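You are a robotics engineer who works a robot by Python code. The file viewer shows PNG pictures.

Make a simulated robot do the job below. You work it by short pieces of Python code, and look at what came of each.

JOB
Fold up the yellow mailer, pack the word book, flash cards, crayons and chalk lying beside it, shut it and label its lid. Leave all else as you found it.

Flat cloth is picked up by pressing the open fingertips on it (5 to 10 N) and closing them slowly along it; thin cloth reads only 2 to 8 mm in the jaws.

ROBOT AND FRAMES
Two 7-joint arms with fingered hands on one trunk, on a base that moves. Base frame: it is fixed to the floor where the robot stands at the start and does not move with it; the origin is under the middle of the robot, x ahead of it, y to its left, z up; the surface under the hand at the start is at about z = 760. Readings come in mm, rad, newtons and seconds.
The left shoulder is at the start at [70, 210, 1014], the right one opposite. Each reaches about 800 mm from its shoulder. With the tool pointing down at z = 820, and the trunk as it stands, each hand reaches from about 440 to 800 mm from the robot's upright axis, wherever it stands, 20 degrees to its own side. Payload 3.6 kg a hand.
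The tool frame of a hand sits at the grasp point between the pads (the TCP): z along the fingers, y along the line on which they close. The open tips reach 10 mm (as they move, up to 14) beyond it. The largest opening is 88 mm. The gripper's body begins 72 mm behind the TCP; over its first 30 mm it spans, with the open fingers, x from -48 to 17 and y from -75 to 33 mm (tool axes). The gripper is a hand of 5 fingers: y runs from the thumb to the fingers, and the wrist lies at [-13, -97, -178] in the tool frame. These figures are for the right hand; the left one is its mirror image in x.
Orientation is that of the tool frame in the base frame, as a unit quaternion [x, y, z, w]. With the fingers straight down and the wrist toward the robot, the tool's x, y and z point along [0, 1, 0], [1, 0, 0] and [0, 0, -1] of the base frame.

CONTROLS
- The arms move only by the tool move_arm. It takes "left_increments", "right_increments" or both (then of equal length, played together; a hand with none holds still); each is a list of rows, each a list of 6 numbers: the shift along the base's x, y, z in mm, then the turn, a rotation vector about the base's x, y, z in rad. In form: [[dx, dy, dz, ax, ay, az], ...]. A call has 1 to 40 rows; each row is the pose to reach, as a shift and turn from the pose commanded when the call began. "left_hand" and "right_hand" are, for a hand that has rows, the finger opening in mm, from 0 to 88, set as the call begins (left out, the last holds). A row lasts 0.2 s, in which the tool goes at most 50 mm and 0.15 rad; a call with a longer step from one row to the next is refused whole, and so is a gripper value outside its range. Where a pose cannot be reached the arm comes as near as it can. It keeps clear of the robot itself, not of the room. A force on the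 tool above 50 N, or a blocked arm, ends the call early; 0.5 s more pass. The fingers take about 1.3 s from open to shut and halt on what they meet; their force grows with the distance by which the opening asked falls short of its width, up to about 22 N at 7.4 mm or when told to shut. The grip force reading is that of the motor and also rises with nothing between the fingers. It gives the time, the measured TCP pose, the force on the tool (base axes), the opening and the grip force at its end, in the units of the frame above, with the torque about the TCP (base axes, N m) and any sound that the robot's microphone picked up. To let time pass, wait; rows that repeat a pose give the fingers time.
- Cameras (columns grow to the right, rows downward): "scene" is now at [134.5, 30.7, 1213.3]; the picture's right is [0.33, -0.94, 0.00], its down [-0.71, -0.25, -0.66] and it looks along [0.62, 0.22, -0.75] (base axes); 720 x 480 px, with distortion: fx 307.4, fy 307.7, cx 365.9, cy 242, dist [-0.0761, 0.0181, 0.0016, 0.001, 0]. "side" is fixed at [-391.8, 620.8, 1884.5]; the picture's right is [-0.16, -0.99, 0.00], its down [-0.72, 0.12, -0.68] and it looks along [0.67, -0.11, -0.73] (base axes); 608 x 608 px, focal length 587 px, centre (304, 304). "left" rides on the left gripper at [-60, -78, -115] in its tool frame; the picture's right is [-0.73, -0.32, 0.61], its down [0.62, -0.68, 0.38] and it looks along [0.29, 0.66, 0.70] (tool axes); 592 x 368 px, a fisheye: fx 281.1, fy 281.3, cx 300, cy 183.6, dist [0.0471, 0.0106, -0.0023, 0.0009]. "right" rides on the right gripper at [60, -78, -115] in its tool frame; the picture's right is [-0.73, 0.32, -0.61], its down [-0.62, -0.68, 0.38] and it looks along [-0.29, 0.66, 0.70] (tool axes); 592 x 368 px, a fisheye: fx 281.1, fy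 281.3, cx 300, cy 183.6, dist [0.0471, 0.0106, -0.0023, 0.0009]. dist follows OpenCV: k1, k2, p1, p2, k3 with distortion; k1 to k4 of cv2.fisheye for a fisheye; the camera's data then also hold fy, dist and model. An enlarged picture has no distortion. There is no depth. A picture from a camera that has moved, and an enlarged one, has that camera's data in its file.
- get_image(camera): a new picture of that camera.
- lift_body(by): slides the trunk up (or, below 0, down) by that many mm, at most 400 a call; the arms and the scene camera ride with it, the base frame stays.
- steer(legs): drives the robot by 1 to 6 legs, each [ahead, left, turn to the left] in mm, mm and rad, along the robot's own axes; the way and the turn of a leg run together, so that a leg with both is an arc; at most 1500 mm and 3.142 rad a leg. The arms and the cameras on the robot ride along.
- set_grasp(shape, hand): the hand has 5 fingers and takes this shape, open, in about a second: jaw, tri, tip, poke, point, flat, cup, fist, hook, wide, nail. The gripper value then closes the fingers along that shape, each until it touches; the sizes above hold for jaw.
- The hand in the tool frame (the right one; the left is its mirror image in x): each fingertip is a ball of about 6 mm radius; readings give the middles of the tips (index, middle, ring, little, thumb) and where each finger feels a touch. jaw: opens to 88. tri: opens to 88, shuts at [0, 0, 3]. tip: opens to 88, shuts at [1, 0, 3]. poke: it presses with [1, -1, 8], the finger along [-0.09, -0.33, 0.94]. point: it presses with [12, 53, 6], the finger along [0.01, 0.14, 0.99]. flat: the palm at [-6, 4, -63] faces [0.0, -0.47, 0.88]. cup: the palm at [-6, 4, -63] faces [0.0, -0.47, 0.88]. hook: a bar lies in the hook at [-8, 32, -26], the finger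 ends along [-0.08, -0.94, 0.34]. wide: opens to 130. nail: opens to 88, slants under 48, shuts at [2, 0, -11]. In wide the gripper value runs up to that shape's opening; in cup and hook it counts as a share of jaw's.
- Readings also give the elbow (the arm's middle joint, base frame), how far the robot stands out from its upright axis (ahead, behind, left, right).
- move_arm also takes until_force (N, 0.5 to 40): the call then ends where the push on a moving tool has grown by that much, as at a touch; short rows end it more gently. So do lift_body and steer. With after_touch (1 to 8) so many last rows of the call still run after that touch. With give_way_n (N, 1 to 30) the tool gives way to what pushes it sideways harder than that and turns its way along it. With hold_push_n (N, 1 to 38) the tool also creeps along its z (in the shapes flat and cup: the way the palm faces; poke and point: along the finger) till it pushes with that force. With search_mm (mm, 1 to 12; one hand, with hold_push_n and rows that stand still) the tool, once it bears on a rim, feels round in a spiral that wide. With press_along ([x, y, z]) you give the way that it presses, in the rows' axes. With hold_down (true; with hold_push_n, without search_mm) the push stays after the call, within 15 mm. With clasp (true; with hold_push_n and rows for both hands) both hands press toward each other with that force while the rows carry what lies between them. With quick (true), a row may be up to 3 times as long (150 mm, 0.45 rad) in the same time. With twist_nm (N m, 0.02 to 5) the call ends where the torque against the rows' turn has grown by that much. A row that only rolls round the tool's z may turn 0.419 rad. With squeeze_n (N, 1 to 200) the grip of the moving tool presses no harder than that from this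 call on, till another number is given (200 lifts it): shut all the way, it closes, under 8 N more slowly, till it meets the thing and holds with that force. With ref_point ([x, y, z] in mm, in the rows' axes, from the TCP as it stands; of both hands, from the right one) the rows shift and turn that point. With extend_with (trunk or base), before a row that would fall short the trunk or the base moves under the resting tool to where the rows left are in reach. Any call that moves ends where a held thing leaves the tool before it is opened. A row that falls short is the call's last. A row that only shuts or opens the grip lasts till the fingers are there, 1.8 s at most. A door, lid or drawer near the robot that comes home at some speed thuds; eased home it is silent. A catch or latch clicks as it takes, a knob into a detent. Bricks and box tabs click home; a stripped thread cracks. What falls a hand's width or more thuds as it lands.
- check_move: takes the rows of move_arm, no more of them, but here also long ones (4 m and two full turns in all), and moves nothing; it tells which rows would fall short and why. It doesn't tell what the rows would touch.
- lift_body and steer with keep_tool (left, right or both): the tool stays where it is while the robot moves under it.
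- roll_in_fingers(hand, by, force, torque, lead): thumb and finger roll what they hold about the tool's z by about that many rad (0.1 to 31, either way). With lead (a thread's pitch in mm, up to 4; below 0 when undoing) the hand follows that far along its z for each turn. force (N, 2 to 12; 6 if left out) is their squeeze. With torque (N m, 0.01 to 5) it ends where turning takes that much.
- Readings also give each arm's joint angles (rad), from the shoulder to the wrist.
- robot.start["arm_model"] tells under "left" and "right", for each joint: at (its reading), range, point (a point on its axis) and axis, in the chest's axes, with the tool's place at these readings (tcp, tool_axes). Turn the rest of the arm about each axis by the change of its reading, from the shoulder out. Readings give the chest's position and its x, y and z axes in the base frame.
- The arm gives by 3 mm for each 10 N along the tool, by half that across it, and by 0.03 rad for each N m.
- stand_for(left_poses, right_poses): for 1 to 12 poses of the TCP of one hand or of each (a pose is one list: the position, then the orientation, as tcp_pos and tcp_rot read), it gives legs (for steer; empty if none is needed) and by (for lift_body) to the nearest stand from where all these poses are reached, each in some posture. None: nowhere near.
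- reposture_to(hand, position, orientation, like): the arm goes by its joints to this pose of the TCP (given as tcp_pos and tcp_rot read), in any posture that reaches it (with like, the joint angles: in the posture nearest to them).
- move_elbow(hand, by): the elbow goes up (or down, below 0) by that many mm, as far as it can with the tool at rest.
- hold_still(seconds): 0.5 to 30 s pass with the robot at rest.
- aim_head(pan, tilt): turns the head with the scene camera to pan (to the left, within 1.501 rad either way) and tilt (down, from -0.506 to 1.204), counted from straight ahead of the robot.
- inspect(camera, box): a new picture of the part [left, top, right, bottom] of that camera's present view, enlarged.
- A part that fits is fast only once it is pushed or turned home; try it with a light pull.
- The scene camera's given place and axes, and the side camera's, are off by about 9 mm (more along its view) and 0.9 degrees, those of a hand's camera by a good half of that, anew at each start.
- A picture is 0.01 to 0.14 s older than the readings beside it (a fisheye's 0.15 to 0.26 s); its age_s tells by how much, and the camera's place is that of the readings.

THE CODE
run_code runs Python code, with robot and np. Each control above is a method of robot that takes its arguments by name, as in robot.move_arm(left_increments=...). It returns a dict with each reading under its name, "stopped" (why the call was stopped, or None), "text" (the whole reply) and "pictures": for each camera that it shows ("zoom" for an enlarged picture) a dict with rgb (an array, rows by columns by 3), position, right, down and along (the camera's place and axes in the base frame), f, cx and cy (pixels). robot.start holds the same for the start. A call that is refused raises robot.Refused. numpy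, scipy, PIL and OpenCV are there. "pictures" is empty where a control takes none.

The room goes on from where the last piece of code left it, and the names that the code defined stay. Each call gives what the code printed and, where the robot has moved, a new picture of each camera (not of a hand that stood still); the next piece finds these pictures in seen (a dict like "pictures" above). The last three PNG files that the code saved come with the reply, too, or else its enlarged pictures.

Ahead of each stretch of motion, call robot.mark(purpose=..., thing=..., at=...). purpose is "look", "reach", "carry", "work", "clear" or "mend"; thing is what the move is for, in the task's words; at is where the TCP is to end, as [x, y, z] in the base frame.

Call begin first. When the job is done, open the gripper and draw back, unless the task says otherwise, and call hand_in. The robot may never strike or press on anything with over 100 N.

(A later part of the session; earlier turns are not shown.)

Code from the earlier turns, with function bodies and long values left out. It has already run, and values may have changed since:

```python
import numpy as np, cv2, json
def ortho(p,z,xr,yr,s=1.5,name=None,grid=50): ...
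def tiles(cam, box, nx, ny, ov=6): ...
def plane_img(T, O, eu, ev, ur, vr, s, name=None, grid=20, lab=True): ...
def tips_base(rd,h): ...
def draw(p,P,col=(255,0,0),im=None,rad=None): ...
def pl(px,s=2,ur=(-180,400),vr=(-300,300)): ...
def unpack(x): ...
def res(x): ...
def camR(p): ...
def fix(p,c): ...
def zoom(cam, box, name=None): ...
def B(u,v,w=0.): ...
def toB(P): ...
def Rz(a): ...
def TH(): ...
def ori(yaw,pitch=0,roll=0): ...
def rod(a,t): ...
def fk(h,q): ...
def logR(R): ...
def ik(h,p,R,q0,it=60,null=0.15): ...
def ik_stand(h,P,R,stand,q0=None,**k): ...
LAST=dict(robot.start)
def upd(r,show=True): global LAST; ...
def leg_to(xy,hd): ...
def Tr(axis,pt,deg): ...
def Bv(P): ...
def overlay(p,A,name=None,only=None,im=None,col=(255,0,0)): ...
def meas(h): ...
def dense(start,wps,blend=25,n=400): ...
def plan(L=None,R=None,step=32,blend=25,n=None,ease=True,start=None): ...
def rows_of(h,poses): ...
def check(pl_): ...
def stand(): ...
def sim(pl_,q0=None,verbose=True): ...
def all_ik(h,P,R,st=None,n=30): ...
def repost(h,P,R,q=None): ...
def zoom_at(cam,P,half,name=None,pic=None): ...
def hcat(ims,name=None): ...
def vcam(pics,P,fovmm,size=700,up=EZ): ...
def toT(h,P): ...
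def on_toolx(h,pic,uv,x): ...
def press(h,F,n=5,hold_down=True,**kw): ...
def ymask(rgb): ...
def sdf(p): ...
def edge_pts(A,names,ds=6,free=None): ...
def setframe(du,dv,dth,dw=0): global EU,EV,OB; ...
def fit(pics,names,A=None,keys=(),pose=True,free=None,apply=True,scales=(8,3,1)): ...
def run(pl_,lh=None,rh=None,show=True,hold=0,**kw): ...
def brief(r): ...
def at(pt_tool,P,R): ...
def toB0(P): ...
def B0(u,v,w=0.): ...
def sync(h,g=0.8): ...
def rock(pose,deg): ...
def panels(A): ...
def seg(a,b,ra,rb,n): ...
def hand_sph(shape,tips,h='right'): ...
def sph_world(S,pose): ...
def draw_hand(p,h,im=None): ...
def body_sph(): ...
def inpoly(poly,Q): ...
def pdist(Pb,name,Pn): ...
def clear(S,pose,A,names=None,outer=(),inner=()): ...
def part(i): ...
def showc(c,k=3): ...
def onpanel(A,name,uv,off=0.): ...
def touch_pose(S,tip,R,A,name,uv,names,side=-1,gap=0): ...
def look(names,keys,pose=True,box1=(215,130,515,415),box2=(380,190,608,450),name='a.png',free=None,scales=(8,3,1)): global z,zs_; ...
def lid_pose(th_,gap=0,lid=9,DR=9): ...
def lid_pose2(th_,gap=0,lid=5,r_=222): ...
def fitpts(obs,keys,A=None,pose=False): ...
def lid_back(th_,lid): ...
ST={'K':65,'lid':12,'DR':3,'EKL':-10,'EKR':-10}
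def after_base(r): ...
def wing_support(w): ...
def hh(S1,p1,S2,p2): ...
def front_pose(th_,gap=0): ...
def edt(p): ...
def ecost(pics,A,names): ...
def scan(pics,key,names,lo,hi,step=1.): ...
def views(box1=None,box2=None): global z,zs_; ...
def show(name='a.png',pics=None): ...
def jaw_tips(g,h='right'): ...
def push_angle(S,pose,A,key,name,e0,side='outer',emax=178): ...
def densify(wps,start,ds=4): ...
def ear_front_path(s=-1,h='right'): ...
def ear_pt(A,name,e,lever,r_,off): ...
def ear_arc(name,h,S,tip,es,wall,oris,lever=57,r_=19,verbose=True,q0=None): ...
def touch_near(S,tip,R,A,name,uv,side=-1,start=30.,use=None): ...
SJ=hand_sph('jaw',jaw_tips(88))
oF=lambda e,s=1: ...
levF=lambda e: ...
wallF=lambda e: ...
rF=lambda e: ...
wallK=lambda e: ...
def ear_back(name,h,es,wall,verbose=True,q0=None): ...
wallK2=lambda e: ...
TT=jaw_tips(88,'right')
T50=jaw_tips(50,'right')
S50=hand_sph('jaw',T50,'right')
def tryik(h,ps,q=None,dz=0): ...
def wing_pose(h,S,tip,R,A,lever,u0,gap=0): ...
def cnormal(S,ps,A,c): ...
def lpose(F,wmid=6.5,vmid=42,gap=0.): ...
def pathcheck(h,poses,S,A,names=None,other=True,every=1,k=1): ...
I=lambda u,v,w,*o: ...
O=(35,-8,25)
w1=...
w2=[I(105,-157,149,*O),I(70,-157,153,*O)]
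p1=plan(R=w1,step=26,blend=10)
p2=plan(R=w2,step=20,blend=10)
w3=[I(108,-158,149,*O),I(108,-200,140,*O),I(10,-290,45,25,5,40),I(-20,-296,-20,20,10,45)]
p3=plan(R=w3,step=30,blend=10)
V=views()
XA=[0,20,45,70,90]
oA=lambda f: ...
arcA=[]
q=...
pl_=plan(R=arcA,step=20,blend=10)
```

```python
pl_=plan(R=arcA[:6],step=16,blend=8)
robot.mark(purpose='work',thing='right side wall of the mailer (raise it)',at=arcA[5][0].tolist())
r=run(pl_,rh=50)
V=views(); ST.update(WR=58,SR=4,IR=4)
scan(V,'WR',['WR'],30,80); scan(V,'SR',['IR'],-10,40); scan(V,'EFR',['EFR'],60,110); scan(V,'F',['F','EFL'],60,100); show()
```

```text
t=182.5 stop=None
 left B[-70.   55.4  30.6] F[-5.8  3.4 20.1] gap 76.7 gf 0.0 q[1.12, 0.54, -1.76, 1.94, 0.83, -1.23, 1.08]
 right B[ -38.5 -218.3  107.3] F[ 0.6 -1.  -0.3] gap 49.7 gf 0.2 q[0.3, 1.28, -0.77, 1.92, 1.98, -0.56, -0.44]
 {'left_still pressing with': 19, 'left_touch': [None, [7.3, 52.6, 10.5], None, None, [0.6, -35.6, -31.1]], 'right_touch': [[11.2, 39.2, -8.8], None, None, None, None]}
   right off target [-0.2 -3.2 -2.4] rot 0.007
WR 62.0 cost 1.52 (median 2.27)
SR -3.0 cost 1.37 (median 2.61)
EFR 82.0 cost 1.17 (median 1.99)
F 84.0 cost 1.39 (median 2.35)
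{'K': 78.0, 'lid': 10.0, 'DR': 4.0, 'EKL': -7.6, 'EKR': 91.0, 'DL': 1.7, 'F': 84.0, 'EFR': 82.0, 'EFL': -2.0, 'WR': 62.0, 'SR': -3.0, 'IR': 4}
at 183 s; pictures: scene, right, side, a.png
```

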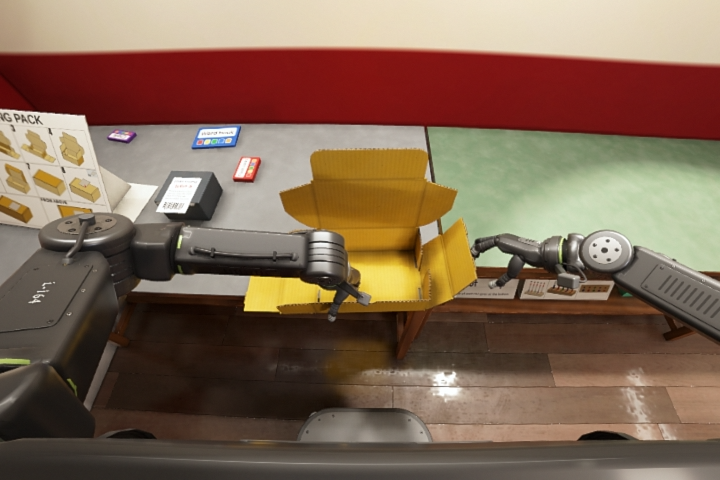

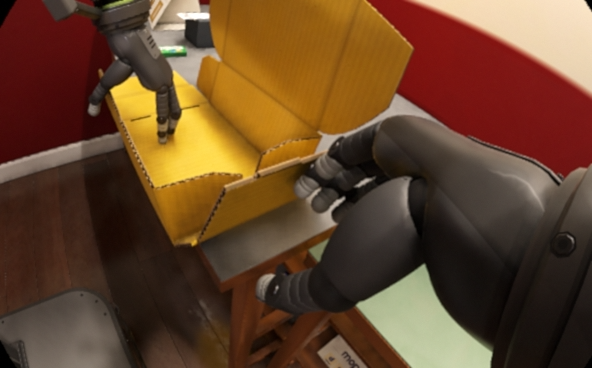

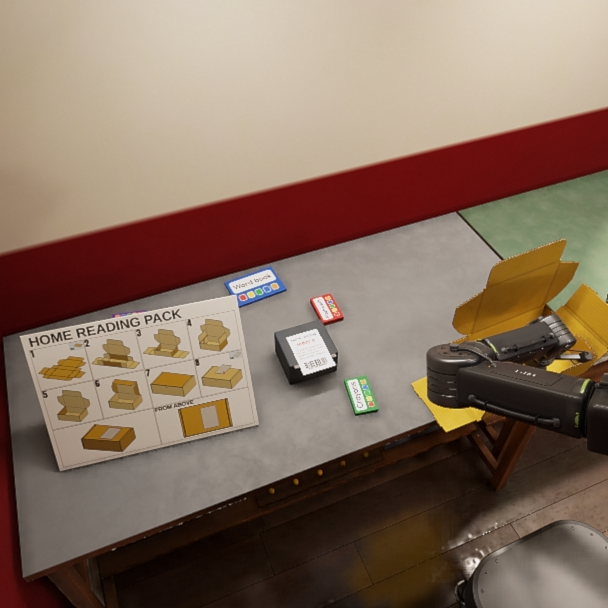

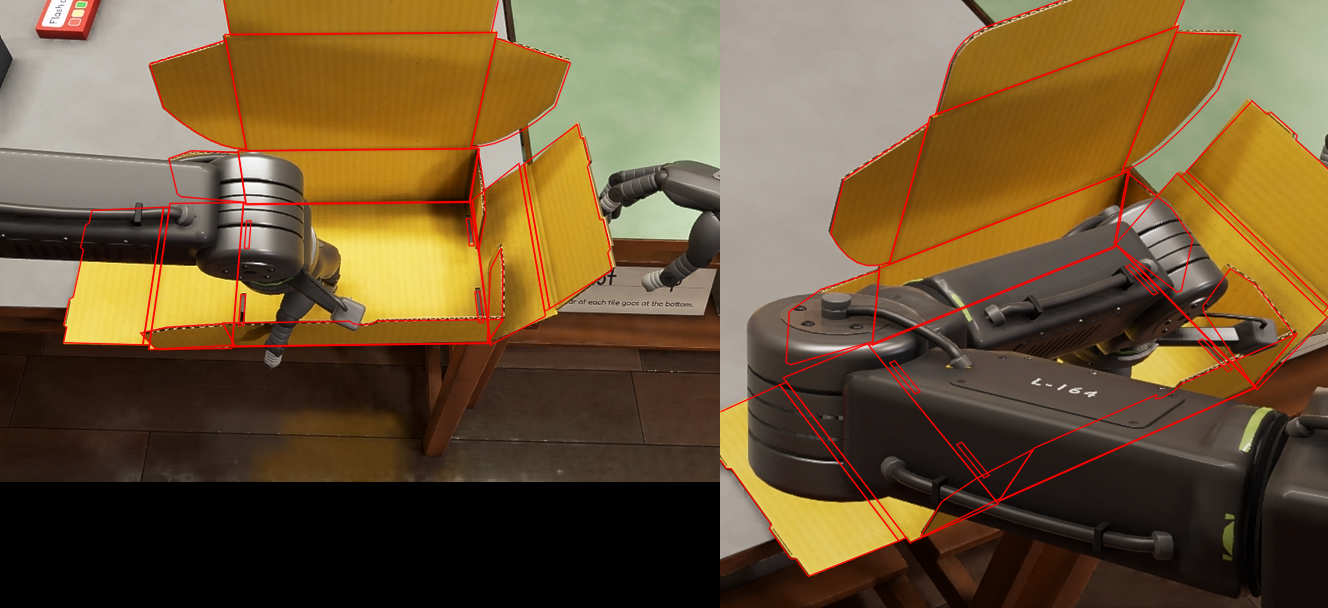

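```python
seqB=[(70,8,(45,12,24)),(81,8,(54,15,18)),(90,10,(62,18,13)),(90,28,(72,22,8)),(90,48,(80,24,4)),(90,66,(85,22,1)),(90,84,(88,18,0))]
arcB=[]; q=np.array(LAST['right_joint angles']); SLh=hand_sph('jaw',LAST['left_fingertips'],'left')
for f,th,o in seqB:
    A={**ST,'WR':f,'SR':th*.6,'IR':th*.4}
    tip=TT[0]+(TT[1]-TT[0])*np.interp(th,[8,48],[0,1])
    ps,c=wing_pose('right',SJ,tip,ori(*o),A,54,np.interp(th,[8,48],[-10,4]))
    arcB.append(ps); q,txt=tryik('right',ps,q)
    print(f,th,'tcp',toB(ps[0]),'mid',toB(ps[0]+ps[1]@TT[1]),'th',toB(ps[0]+ps[1]@TT[4]),showc(c,2),'|',showc(clear(SJ,ps,A,['DR','lid','EFR','F']),1),hh(SJ,ps,SLh,meas('left')),txt)
    # inner wall against the left hand
    print('     left hand to inner wall',showc(clear(SLh,meas('left'),A,('IR',)),1))
pl_=plan(R=arcB,step=16,blend=8); sim(pl_)
```

```text
70 8 tcp [ -43.3 -199.2  117.8] mid [  -0.3 -172.1  120.9] th [ -81.  -230.3  107.4] IR-index6 0 @(-10,-254); SR-middle6 45 @(-0,-200) | EFR-index6 66 @(-141,-172) 186 index6/palm0 e0/0.00 m0.54 [0.2, 1.2, -0.7, 2.0, 1.8, -0.6, -0.4]
     left hand to inner wall IR-camera 164 @(-71,-265)
81 8 tcp [ -37.  -178.4  121.9] mid [   1.3 -145.5  128.7] th [ -68.7 -214.7  108.7] IR-index6 0 @(-10,-254); SR-middle6 44 @(1,-200) | DR-little6 61 @(215,-172) 164 index6/palm0 e0/0.00 m0.54 [0.2, 1.1, -0.6, 2.0, 1.8, -0.7, -0.5]
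     left hand to inner wall IR-camera 136 @(-70,-273)
90 10 tcp [ -30.4 -158.1  121.3] mid [   2.6 -120.7  131.6] th [ -55.9 -198.1  105.4] IR-index6 0 @(-10,-254); SR-middle6 44 @(3,-200) | DR-little6 60 @(219,-147) 142 index6/palm0 e0/0.00 m0.56 [0.3, 1.0, -0.6, 2.0, 1.7, -0.8, -0.7]
     left hand to inner wall IR-camera 112 @(-70,-273)
90 28 tcp [ -21.5 -141.6  116.1] mid [  3.8 -99.9 130.6] th [ -38.3 -184.5   96.6] IR-index6 0 @(-10,-256); SR-ring6 45 @(17,-200) | DR-little6 58 @(220,-122) 125 index6/palm0 e0/0.00 m0.52 [0.3, 0.9, -0.6, 1.9, 1.8, -0.9, -0.9]
     left hand to inner wall IR-camera 94 @(-70,-273)
90 48 tcp [ -14.2 -124.7  104.5] mid [  4.  -80.3 121.5] th [ -23.5 -169.    83.3] IR-middle6 0 @(4,-254); WR-thumb0 43 @(-24,-194) | EFR-thumb0 40 @(-139,-176) 105 index6/palm0 e0/0.00 m0.46 [0.4, 0.9, -0.7, 1.8, 1.9, -1.0, -1.1]
     left hand to inner wall IR-camera 84 @(-70,-273)
90 66 tcp [  -9.4 -114.7   92.1] mid [  4.  -68.3 107.9] th [ -13.7 -160.5   72.4] IR-middle6 0 @(4,-254); WR-thumb0 34 @(-14,-192) | EFR-thumb0 28 @(-134,-187) 90 index6/palm0 e0/0.00 m0.45 [0.5, 0.9, -0.8, 1.7, 1.9, -1.0, -1.2]
     left hand to inner wall IR-palm1 71 @(-42,-276)
90 84 tcp [  -6.7 -109.    78.6] mid [  4.  -60.9  91.2] th [  -8.3 -156.3   62.2] IR-middle6 0 @(4,-254); WR-thumb0 30 @(-8,-181) | EFR-thumb0 23 @(-132,-187) 80 index6/palm0 e0/0.00 m0.46 [0.6, 0.8, -0.9, 1.7, 1.9, -1.0, -1.2]
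     left hand to inner wall IR-palm0 58 @(-34,-276)
sim right rows 24 bad [] min margin 0.42 at 20 q [0.57, 0.83, -0.89, 1.68, 1.83, -0.98, -1.22] elbow [-245.6 -409.4  258.6]
at 183 s; pictures: none, as the robot has not moved
```

```python
robot.mark(purpose='work',thing='right inner wall of the mailer (roll it over the ears)',at=arcB[-1][0].tolist())
r=run(pl_,rh=88)
V=views(); ST.update(WR=90,SR=50,IR=34,EFR=90)
scan(V,'WR',['WR'],75,100); scan(V,'IR',['IR'],0,70); scan(V,'F',['F','EFL'],60,100); scan(V,'K',['K','lid','T','DL','DR'],60,100); show()
```

```text
t=188.6 stop=None
 left B[-69.7  55.5  30.4] F[-5.8  2.7 18.4] gap 77.0 gf 0.0 q[1.12, 0.54, -1.76, 1.94, 0.83, -1.23, 1.08]
 right B[  -6.6 -109.5   78. ] F[-0.  -1.5  2.7] gap 87.8 gf 0.0 q[0.55, 0.82, -0.87, 1.68, 1.82, -1.0, -1.22]
 {'left_still pressing with': 19, 'left_touch': [None, [6.8, 53.5, 9.0], None, None, [1.1, -35.3, -32.2]], 'right_touch': [None, [-8.3, 54.8, 9.3], None, None, None]}
   right off target [ 0.1 -0.4 -0.6] rot 0.003
WR 90.0 cost 1.86 (median 2.09)
IR 25.0 cost 1.98 (median 2.16)
F 84.0 cost 1.37 (median 2.35)
K 79.0 cost 1.64 (median 2.76)
{'K': 79.0, 'lid': 10.0, 'DR': 4.0, 'EKL': -7.6, 'EKR': 91.0, 'DL': 1.7, 'F': 84.0, 'EFR': 90, 'EFL': -2.0, 'WR': 90.0, 'SR': 50, 'IR': 25.0}
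at 189 s; pictures: scene, right, side, a.png
```

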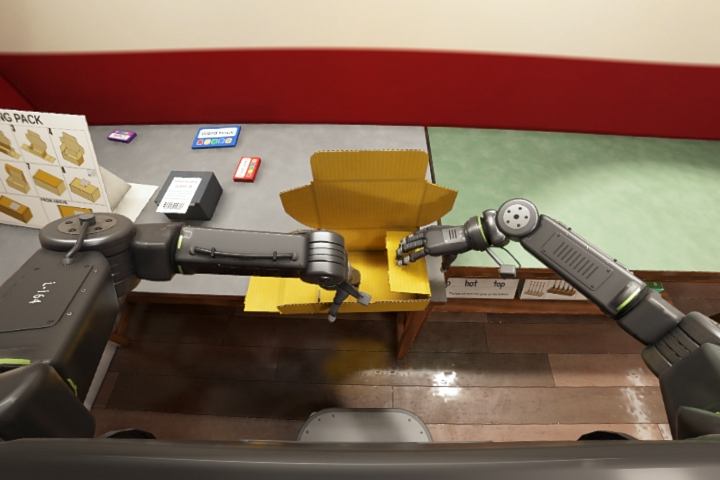

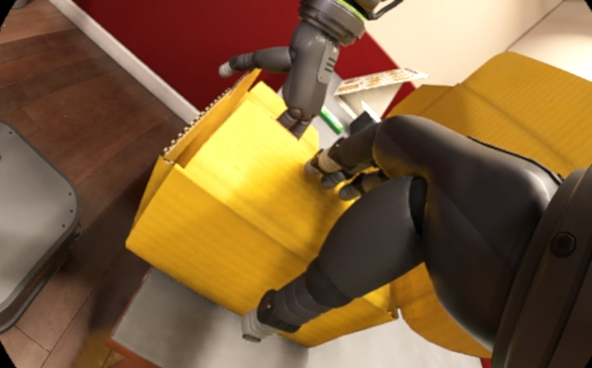

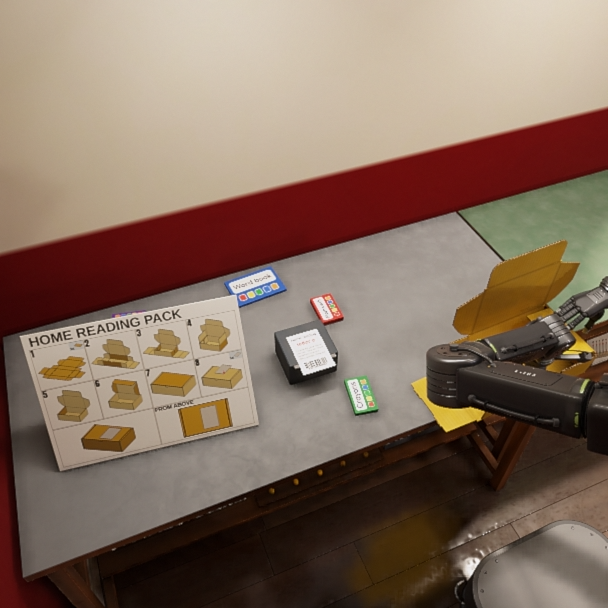

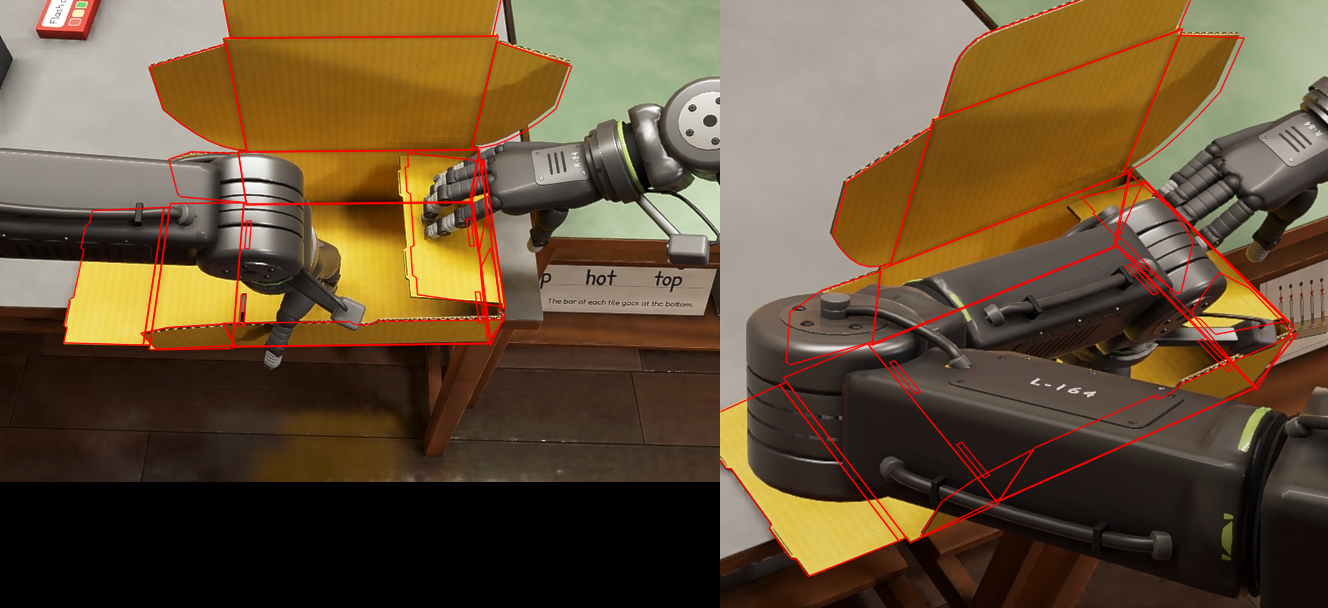

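```python
zr=zoom('right',(110,70,420,350)); z1=zoom_at('scene',B(0,-90,70),42)
hcat([zr['rgb'],z1['rgb']],'a.png')
```

```text
at 191 s; pictures: a.png
```

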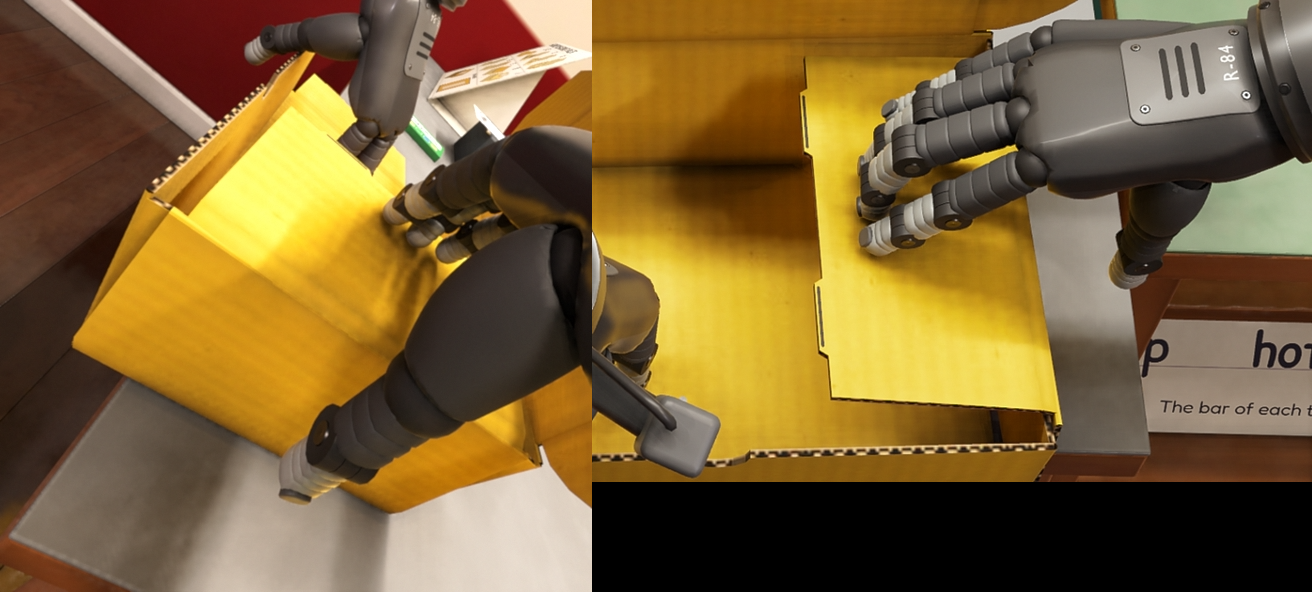

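```python
arcC=[]; q=np.array(LAST['right_joint angles'])
for f,th,o in [(92,95,(89,14,0)),(92,106,(90,10,0)),(92,117,(90,6,0))]:
    A={**ST,'WR':f,'SR':th*.55,'IR':th*.45}
    ps,c=wing_pose('right',SJ,TT[1],ori(*o),A,52,4)
    arcC.append(ps); q,txt=tryik('right',ps,q)
    print(f,th,'tcp',toB(ps[0]),'mid',toB(ps[0]+ps[1]@TT[1]),'th',toB(ps[0]+ps[1]@TT[4]),showc(c,2),'|',showc(clear(SJ,ps,A,['DR','lid','F']),1),txt)
pl_=plan(R=arcC,step=9,blend=8); sim(pl_)
robot.mark(purpose='work',thing='right inner wall of the mailer (turn it down)',at=arcC[-1][0].tolist())
r=run(pl_,rh=88,until_force=12)
V=views(); ST.update(WR=92,SR=64,IR=53)
scan(V,'K',['K','lid','T','DL','DR'],60,100); show()
zr=zoom('right',(110,70,420,350)); z1=zoom_at('scene',B(0,-90,60),42)
hcat([zr['rgb'],z1['rgb']],'b.png')
```

```text
92 95 tcp [  -5.9 -107.6   69.7] mid [  4.  -58.5  78.9] th [  -6.7 -155.9   56.6] IR-middle6 0 @(4,-252); WR-thumb0 32 @(-7,-175) | DR-flange 49 @(253,-173) e0/0.00 m0.47 [0.7, 0.8, -1.0, 1.7, 1.8, -0.9, -1.2]
92 106 tcp [  -5.  -107.9   65.2] mid [  4.  -58.2  70.9] th [  -5.  -157.    55.5] WR-middle6 -65 @(4,-192); IR-middle6 3 @(4,-252) | DR-flange 45 @(254,-173) e0/0.00 m0.48 [0.8, 0.8, -1.1, 1.7, 1.8, -0.9, -1.1]
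92 117 tcp [  -5.  -107.2   63.6] mid [  4.  -57.1  65.9] th [  -5.  -156.8   57.4] WR-middle6 -66 @(4,-187); IR-middle6 9 @(4,-252) | DR-flange 44 @(257,-173) e0/0.00 m0.50 [0.8, 0.8, -1.2, 1.7, 1.7, -0.9, -1.0]
sim right rows 9 bad [] min margin 0.43 at 0 q [0.8, 0.83, -1.18, 1.7, 1.68, -0.94, -1.03] elbow [-211.7 -407.5  287.5]
t=193.7 stop=None
 left B[-67.8  56.3  30.6] F[-4.3  1.8 18.3] gap 76.6 gf 0.1 q[1.12, 0.54, -1.76, 1.94, 0.83, -1.23, 1.08]
 right B[  -4.7 -109.6   64.2] F[ 1.2 -0.4  2.7] gap 87.5 gf 0.1 q[0.65, 0.79, -0.98, 1.7, 1.59, -1.05, -1.03]
 {'left_still pressing with': 19, 'left_touch': [None, [7.3, 52.3, 9.7], None, None, [0.8, -36.1, -31.3]], 'right_touch': [[6.2, 46.8, 6.9], [-9.7, 50.2, 8.3], None, None, None]}
   right off target [ 0.3 -2.4  0.6] rot 0.006
K 79.0 cost 1.59 (median 2.79)
{'K': 79.0, 'lid': 10.0, 'DR': 4.0, 'EKL': -7.6, 'EKR': 91.0, 'DL': 1.7, 'F': 84.0, 'EFR': 90, 'EFL': -2.0, 'WR': 92, 'SR': 64, 'IR': 53}
at 195 s; pictures: scene, right, side, a.png, b.png
```

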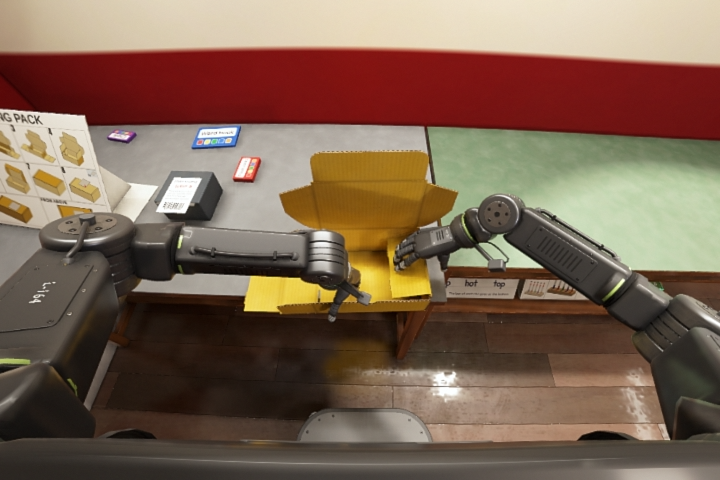

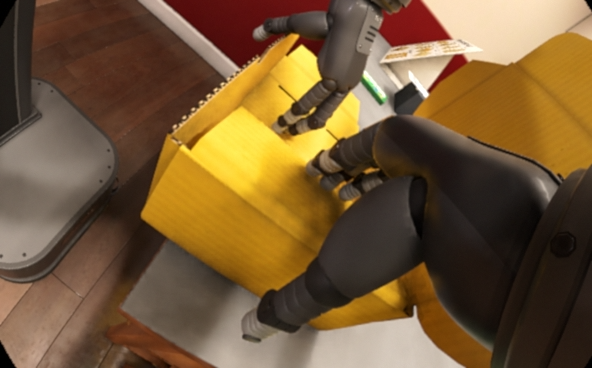

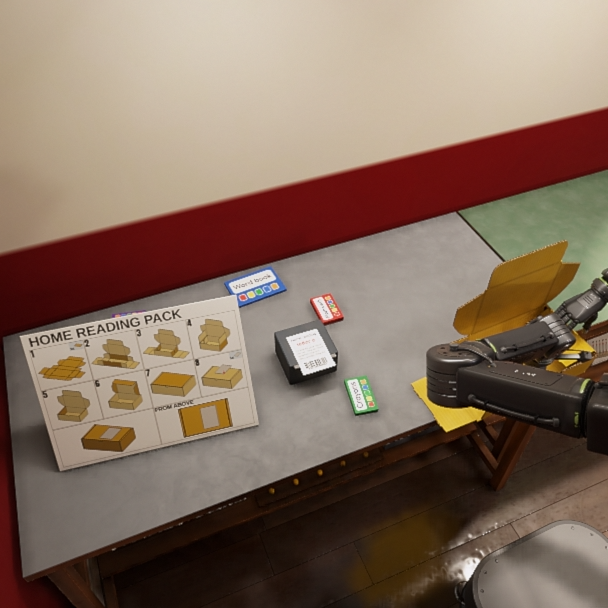

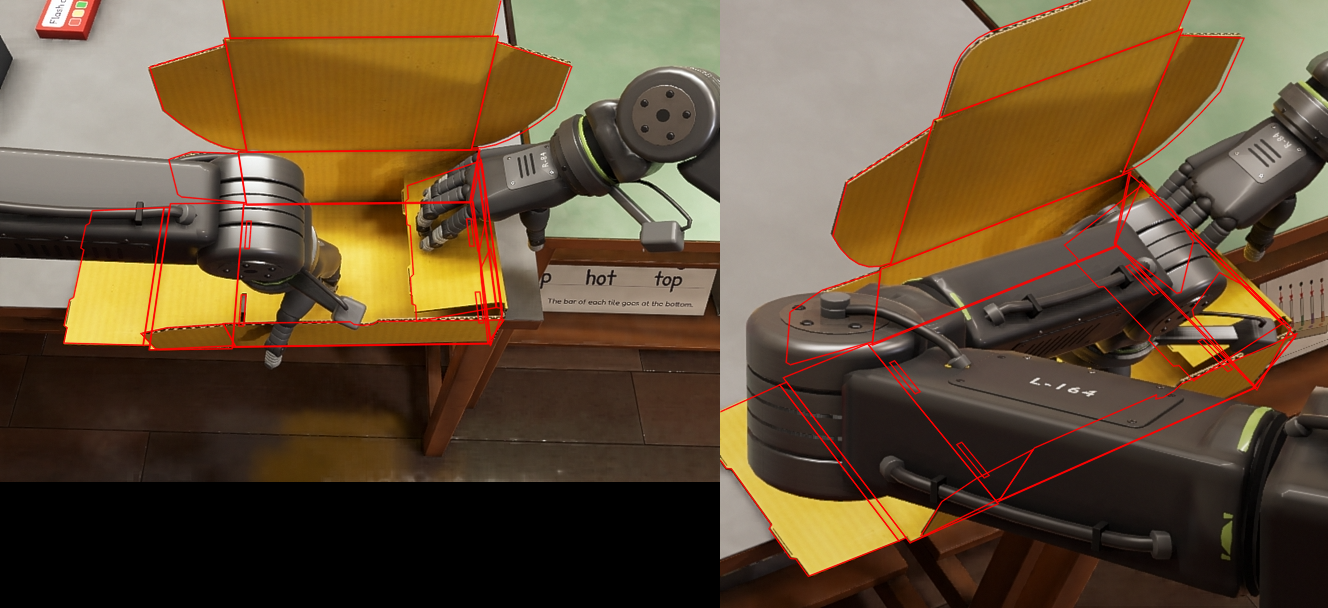

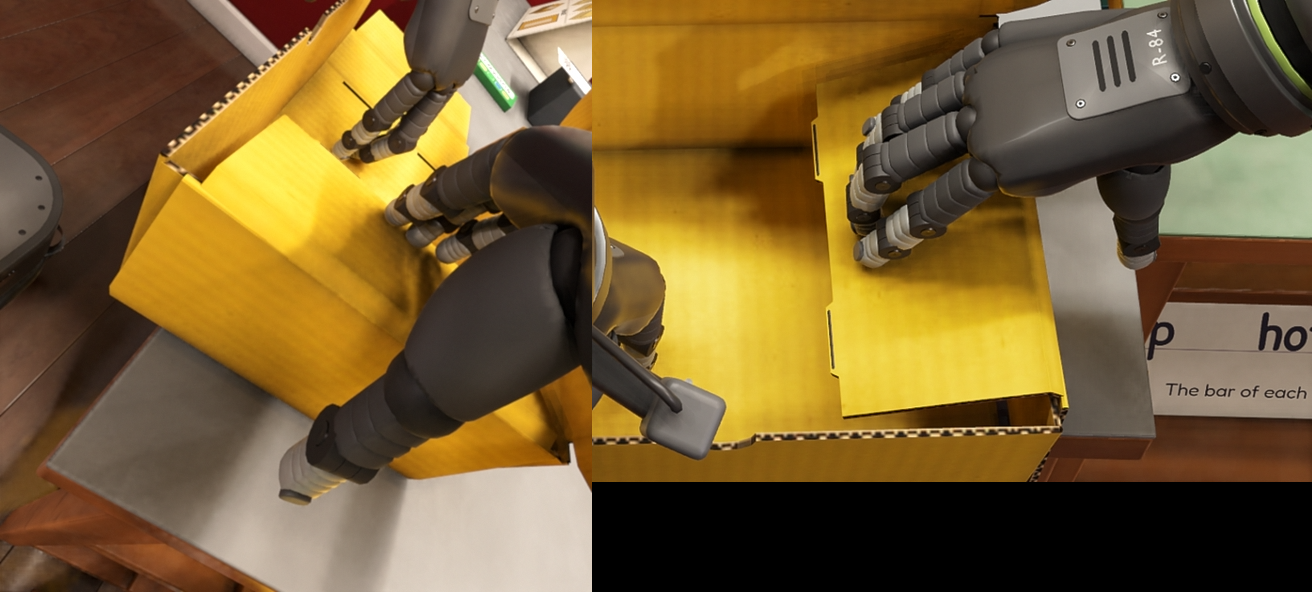

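```python
tgt=(B(-5,-99,50),ori(90,3,0))
pl_=plan(R=[tgt],n=5,ease=False); sim(pl_)
robot.mark(purpose='work',thing='right inner wall of the mailer (turn it down)',at=tgt[0].tolist())
r=run(pl_,rh=48)
V=views(); ST.update(WR=90,SR=70,IR=62)
scan(V,'K',['K','lid','T','DL','DR'],60,100); show()
zr=zoom('right',(110,70,420,350)); z1=zoom_at('scene',B(0,-90,60),42)
hcat([zr['rgb'],z1['rgb']],'b.png')
```

```text
sim right rows 5 bad [] min margin 0.39 at 0 q [0.8, 0.79, -1.22, 1.68, 1.6, -0.94, -0.97] elbow [-204.4 -397.8  283.1]
t=197.0 stop=None
 left B[-68.5  56.1  29.5] F[-4.6  2.  19.4] gap 76.2 gf 0.1 q[1.12, 0.54, -1.76, 1.94, 0.83, -1.23, 1.08]
 right B[  -5.3 -101.7   50.2] F[ 0.5 -0.9  3.9] gap 45.8 gf 2.5 q[0.66, 0.76, -1.02, 1.7, 1.51, -1.05, -0.98]
 {'left_still pressing with': 19, 'left_touch': [None, [7.5, 52.0, 9.0], None, None, [0.6, -35.7, -32.0]], 'right_touch': [[5.0, 28.5, 5.8], [-9.6, 28.3, 7.7], None, None, [-0.2, -20.4, 1.8]]}
   right off target [-0.3 -2.7  0.2] rot 0.006
K 80.0 cost 1.64 (median 2.77)
{'K': 80.0, 'lid': 10.0, 'DR': 4.0, 'EKL': -7.6, 'EKR': 91.0, 'DL': 1.7, 'F': 84.0, 'EFR': 90, 'EFL': -2.0, 'WR': 90, 'SR': 70, 'IR': 62}
at 199 s; pictures: scene, right, side, a.png, b.png
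```

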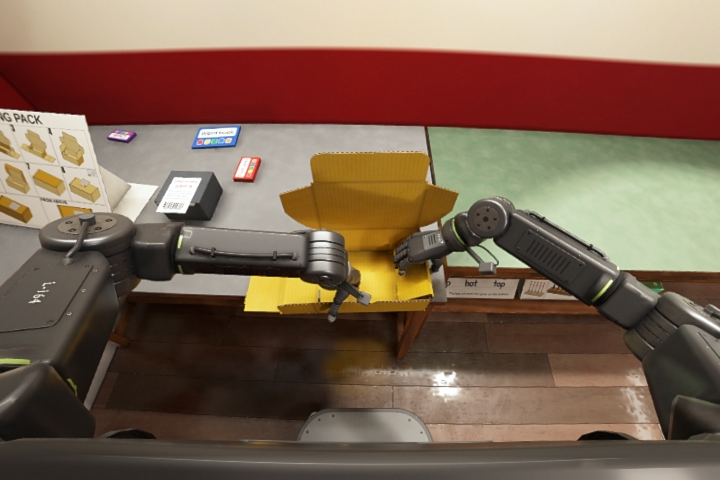

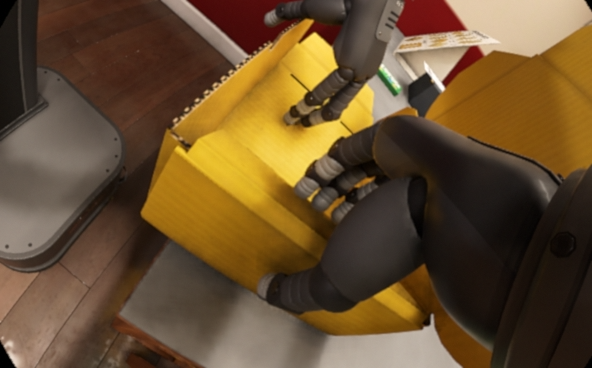

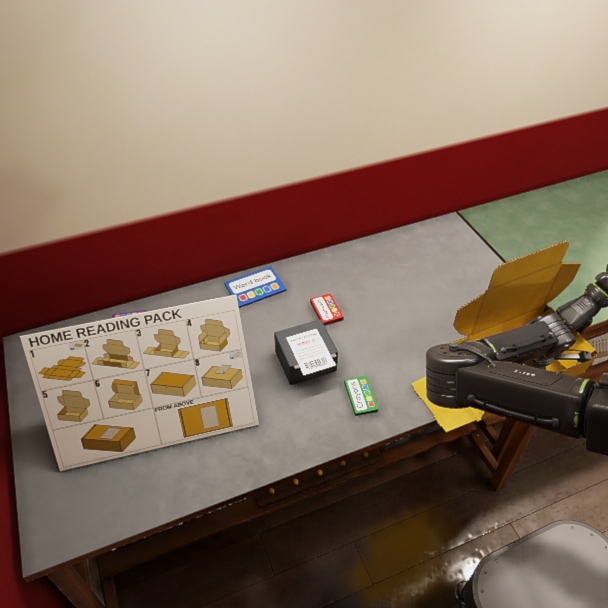

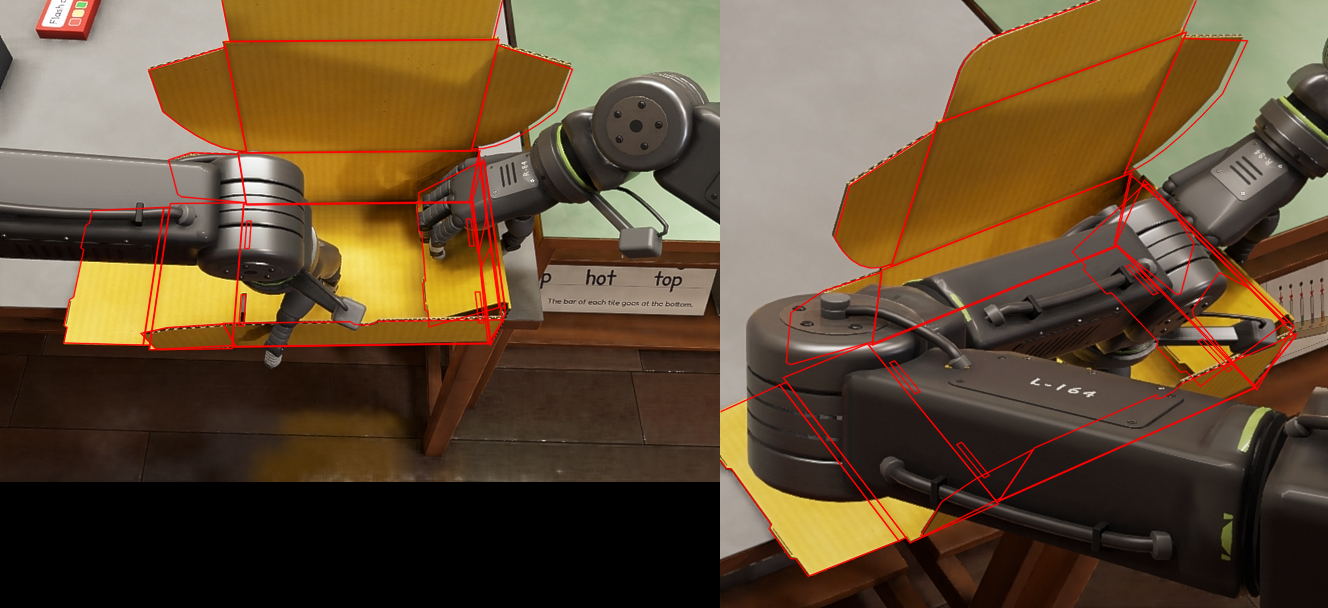

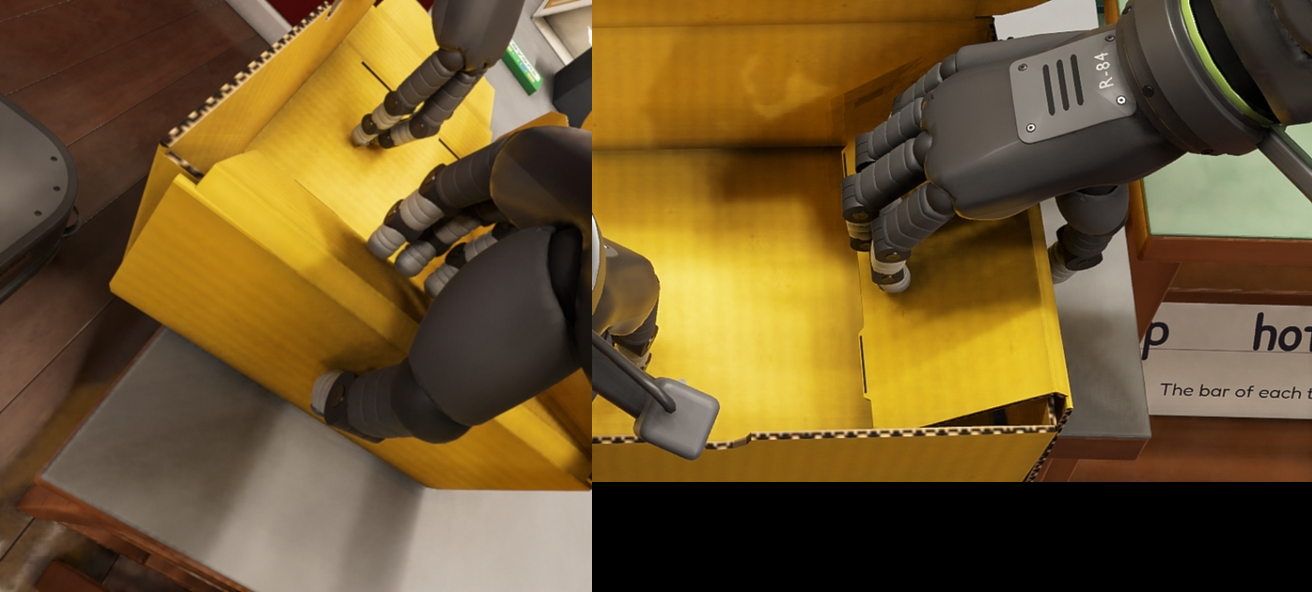

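```python
tgt=(B(-5,-108,35),ori(90,1,0))
pl_=plan(R=[tgt],n=3,ease=False)
robot.mark(purpose='work',thing='right inner wall of the mailer (press it out against the ears)',at=tgt[0].tolist())
r=run(pl_,rh=24)
V=views(); ST.update(WR=90,SR=80,IR=76)
scan(V,'K',['K','lid','T','DL','DR'],60,100); show()
zr=zoom('right',(110,70,420,350)); z1=zoom_at('scene',B(0,-90,60),42)
hcat([zr['rgb'],z1['rgb']],'b.png')
```

```text
t=200.1 stop=None
 left B[-70.2  56.3  31.1] F[-4.3  0.4 17. ] gap 76.1 gf 0.1 q[1.12, 0.54, -1.76, 1.93, 0.83, -1.23, 1.08]
 right B[  -5.9 -104.7   41. ] F[ 0.5  5.9 15.9] gap 40.8 gf 5.3 q[0.66, 0.75, -1.03, 1.67, 1.49, -1.05, -0.99]
 {'left_still pressing with': 19, 'left_touch': [None, [6.8, 53.4, 9.0], None, None, [1.5, -36.3, -31.9]], 'right_touch': [[4.8, 25.3, 5.0], [-10.7, 28.9, 8.8], [-24.6, 23.8, 4.1], None, [0.1, -17.7, 1.9]]}
   right off target [-0.9  3.3  6. ] rot 0.015
K 80.0 cost 1.52 (median 2.78)
{'K': 80.0, 'lid': 10.0, 'DR': 4.0, 'EKL': -7.6, 'EKR': 91.0, 'DL': 1.7, 'F': 84.0, 'EFR': 90, 'EFL': -2.0, 'WR': 90, 'SR': 80, 'IR': 76}
at 202 s; pictures: scene, right, side, a.png, b.png
```

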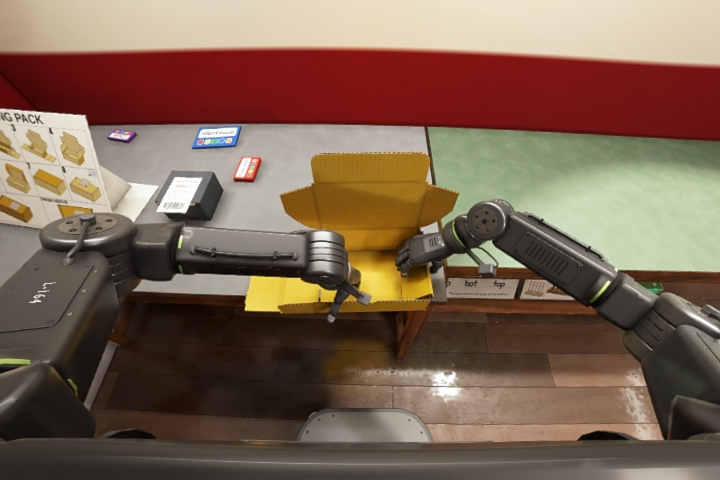

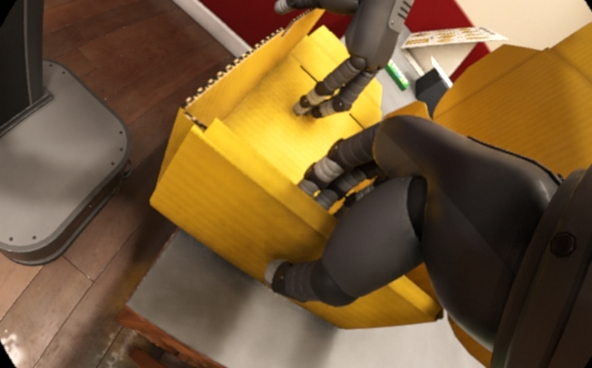

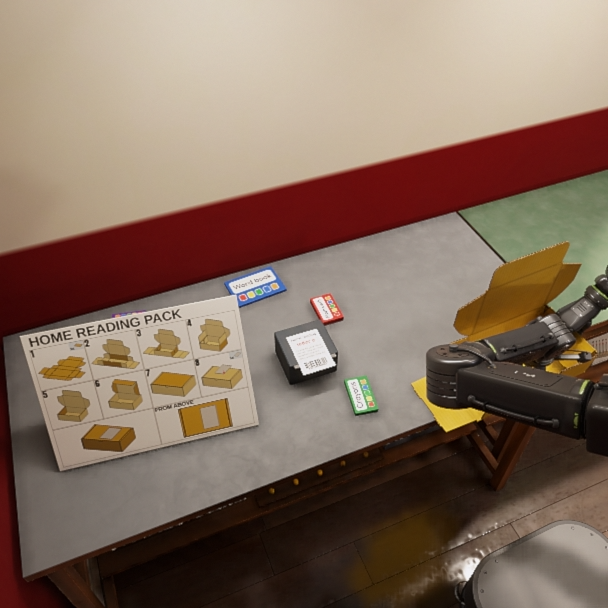

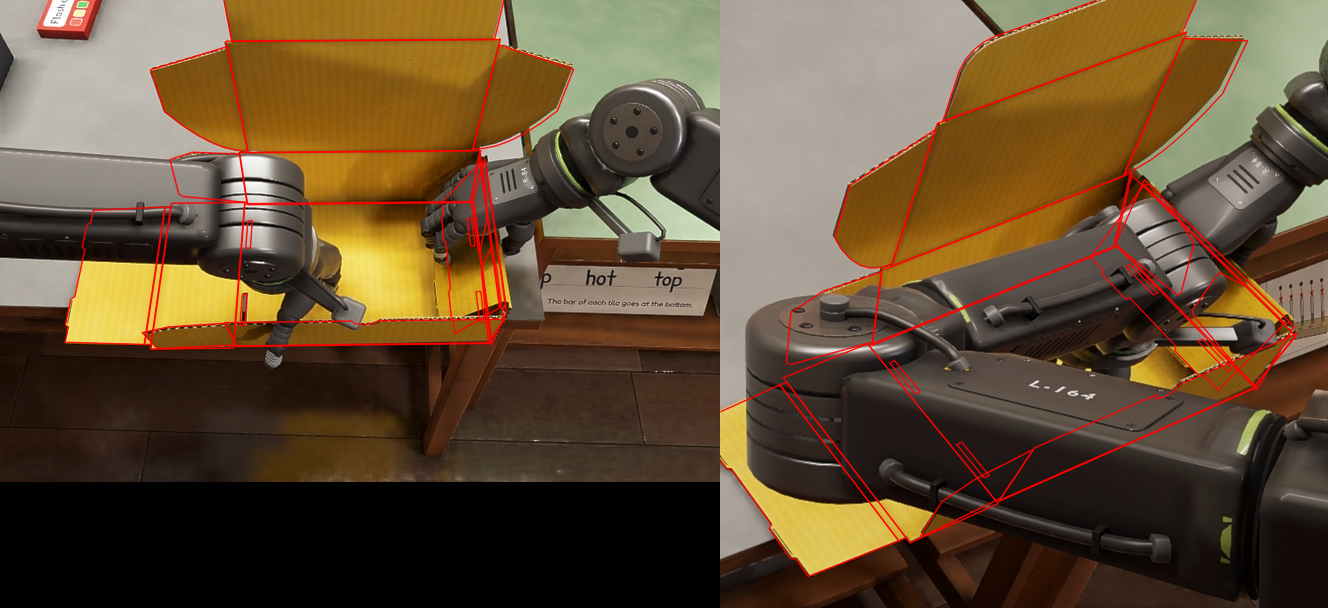

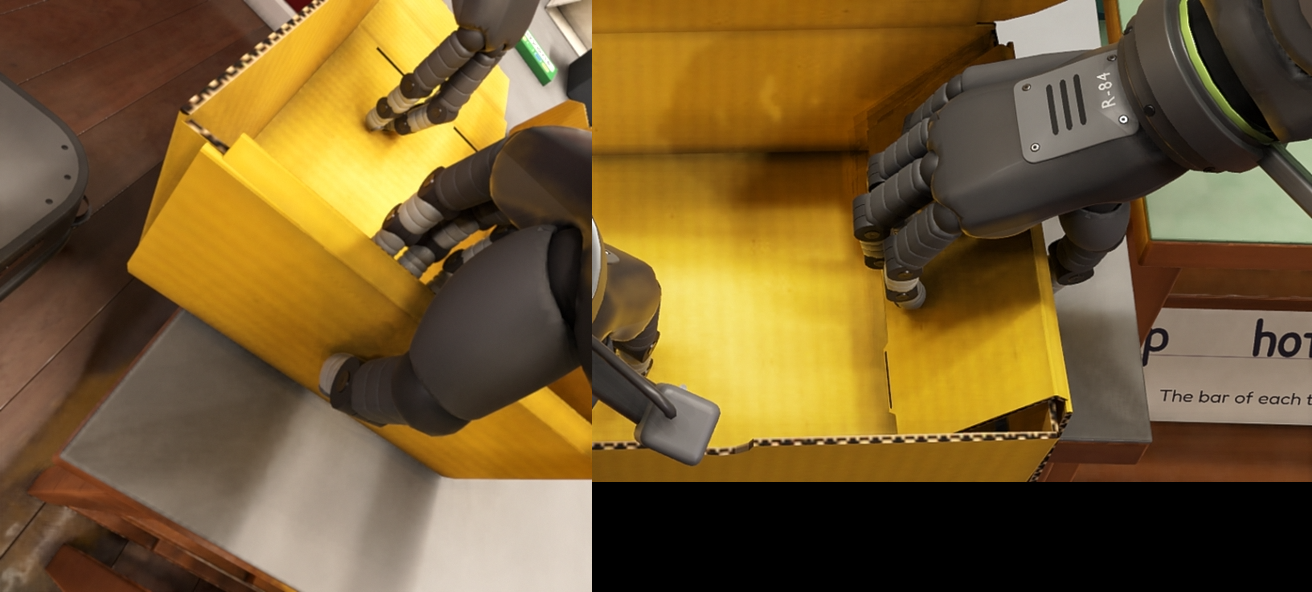

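```python
M50=lambda u,v,w,*o: at(T50[1],B(u,v,w),ori(*o))
wps=[M50(4,-73,56,90,4,0),M50(4,-77,75,90,12,0),M50(4,-90,77.5,90,15,0),M50(4,-102,78,90,16,0)]
for w_ in wps: print(toB(w_[0]),toB(w_[0]+w_[1]@T50[4]))
pl_=plan(R=wps,step=9,blend=5); sim(pl_)
robot.mark(purpose='mend',thing='back-right ear (press it down with the inner wall so the back wall stands upright)',at=wps[-1][0].tolist())
r=run(pl_,rh=50)
V=views(); ST.update(WR=68,SR=45,IR=68)
scan(V,'K',['K','lid','T','DL','DR'],60,100); scan(V,'F',['F','EFL'],60,100); show()
zr=zoom('right',(110,70,420,350)); z1=zoom_at('scene',B(0,-110,60),42)
hcat([zr['rgb'],z1['rgb']],'b.png')
```

```text
[  -5.  -104.1   56.8] [  -5.  -135.4   52.8]
[  -5.  -107.9   71.5] [  -5.  -138.3   63.1]
[  -5.  -120.7   72.4] [  -5.  -150.6   62.4]
[  -5.  -132.6   72.3] [  -5.  -162.3   61.9]
sim right rows 13 bad [] min margin 0.40 at 0 q [0.67, 0.9, -1.03, 1.63, 1.94, -0.97, -1.32] elbow [-237.4 -421.1  282.3]
t=205.2 stop=None
 left B[-68.9  55.4  31.2] F[-4.3  0.9 19.3] gap 76.9 gf 0.1 q[1.12, 0.54, -1.75, 1.94, 0.83, -1.23, 1.08]
 right B[  -4.8 -134.    72.2] F[-0.2  4.3  3.1] gap 49.9 gf 0.0 q[0.56, 0.85, -0.87, 1.64, 1.85, -1.05, -1.29]
 {'left_still pressing with': 19, 'left_touch': [None, [7.1, 52.0, 8.6], None, None, [0.9, -34.6, -31.9]], 'right_touch': [[5.2, 31.6, 6.7], [-10.6, 35.2, 10.0], None, None, None]}
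   right off target [ 0.2 -1.4 -0.2] rot 0.006
K 80.0 cost 1.49 (median 2.75)
F 85.0 cost 1.36 (median 2.28)
{'K': 80.0, 'lid': 10.0, 'DR': 4.0, 'EKL': -7.6, 'EKR': 91.0, 'DL': 1.7, 'F': 85.0, 'EFR': 90, 'EFL': -2.0, 'WR': 68, 'SR': 45, 'IR': 68}
at 207 s; pictures: scene, right, left, side, a.png, b.png
```

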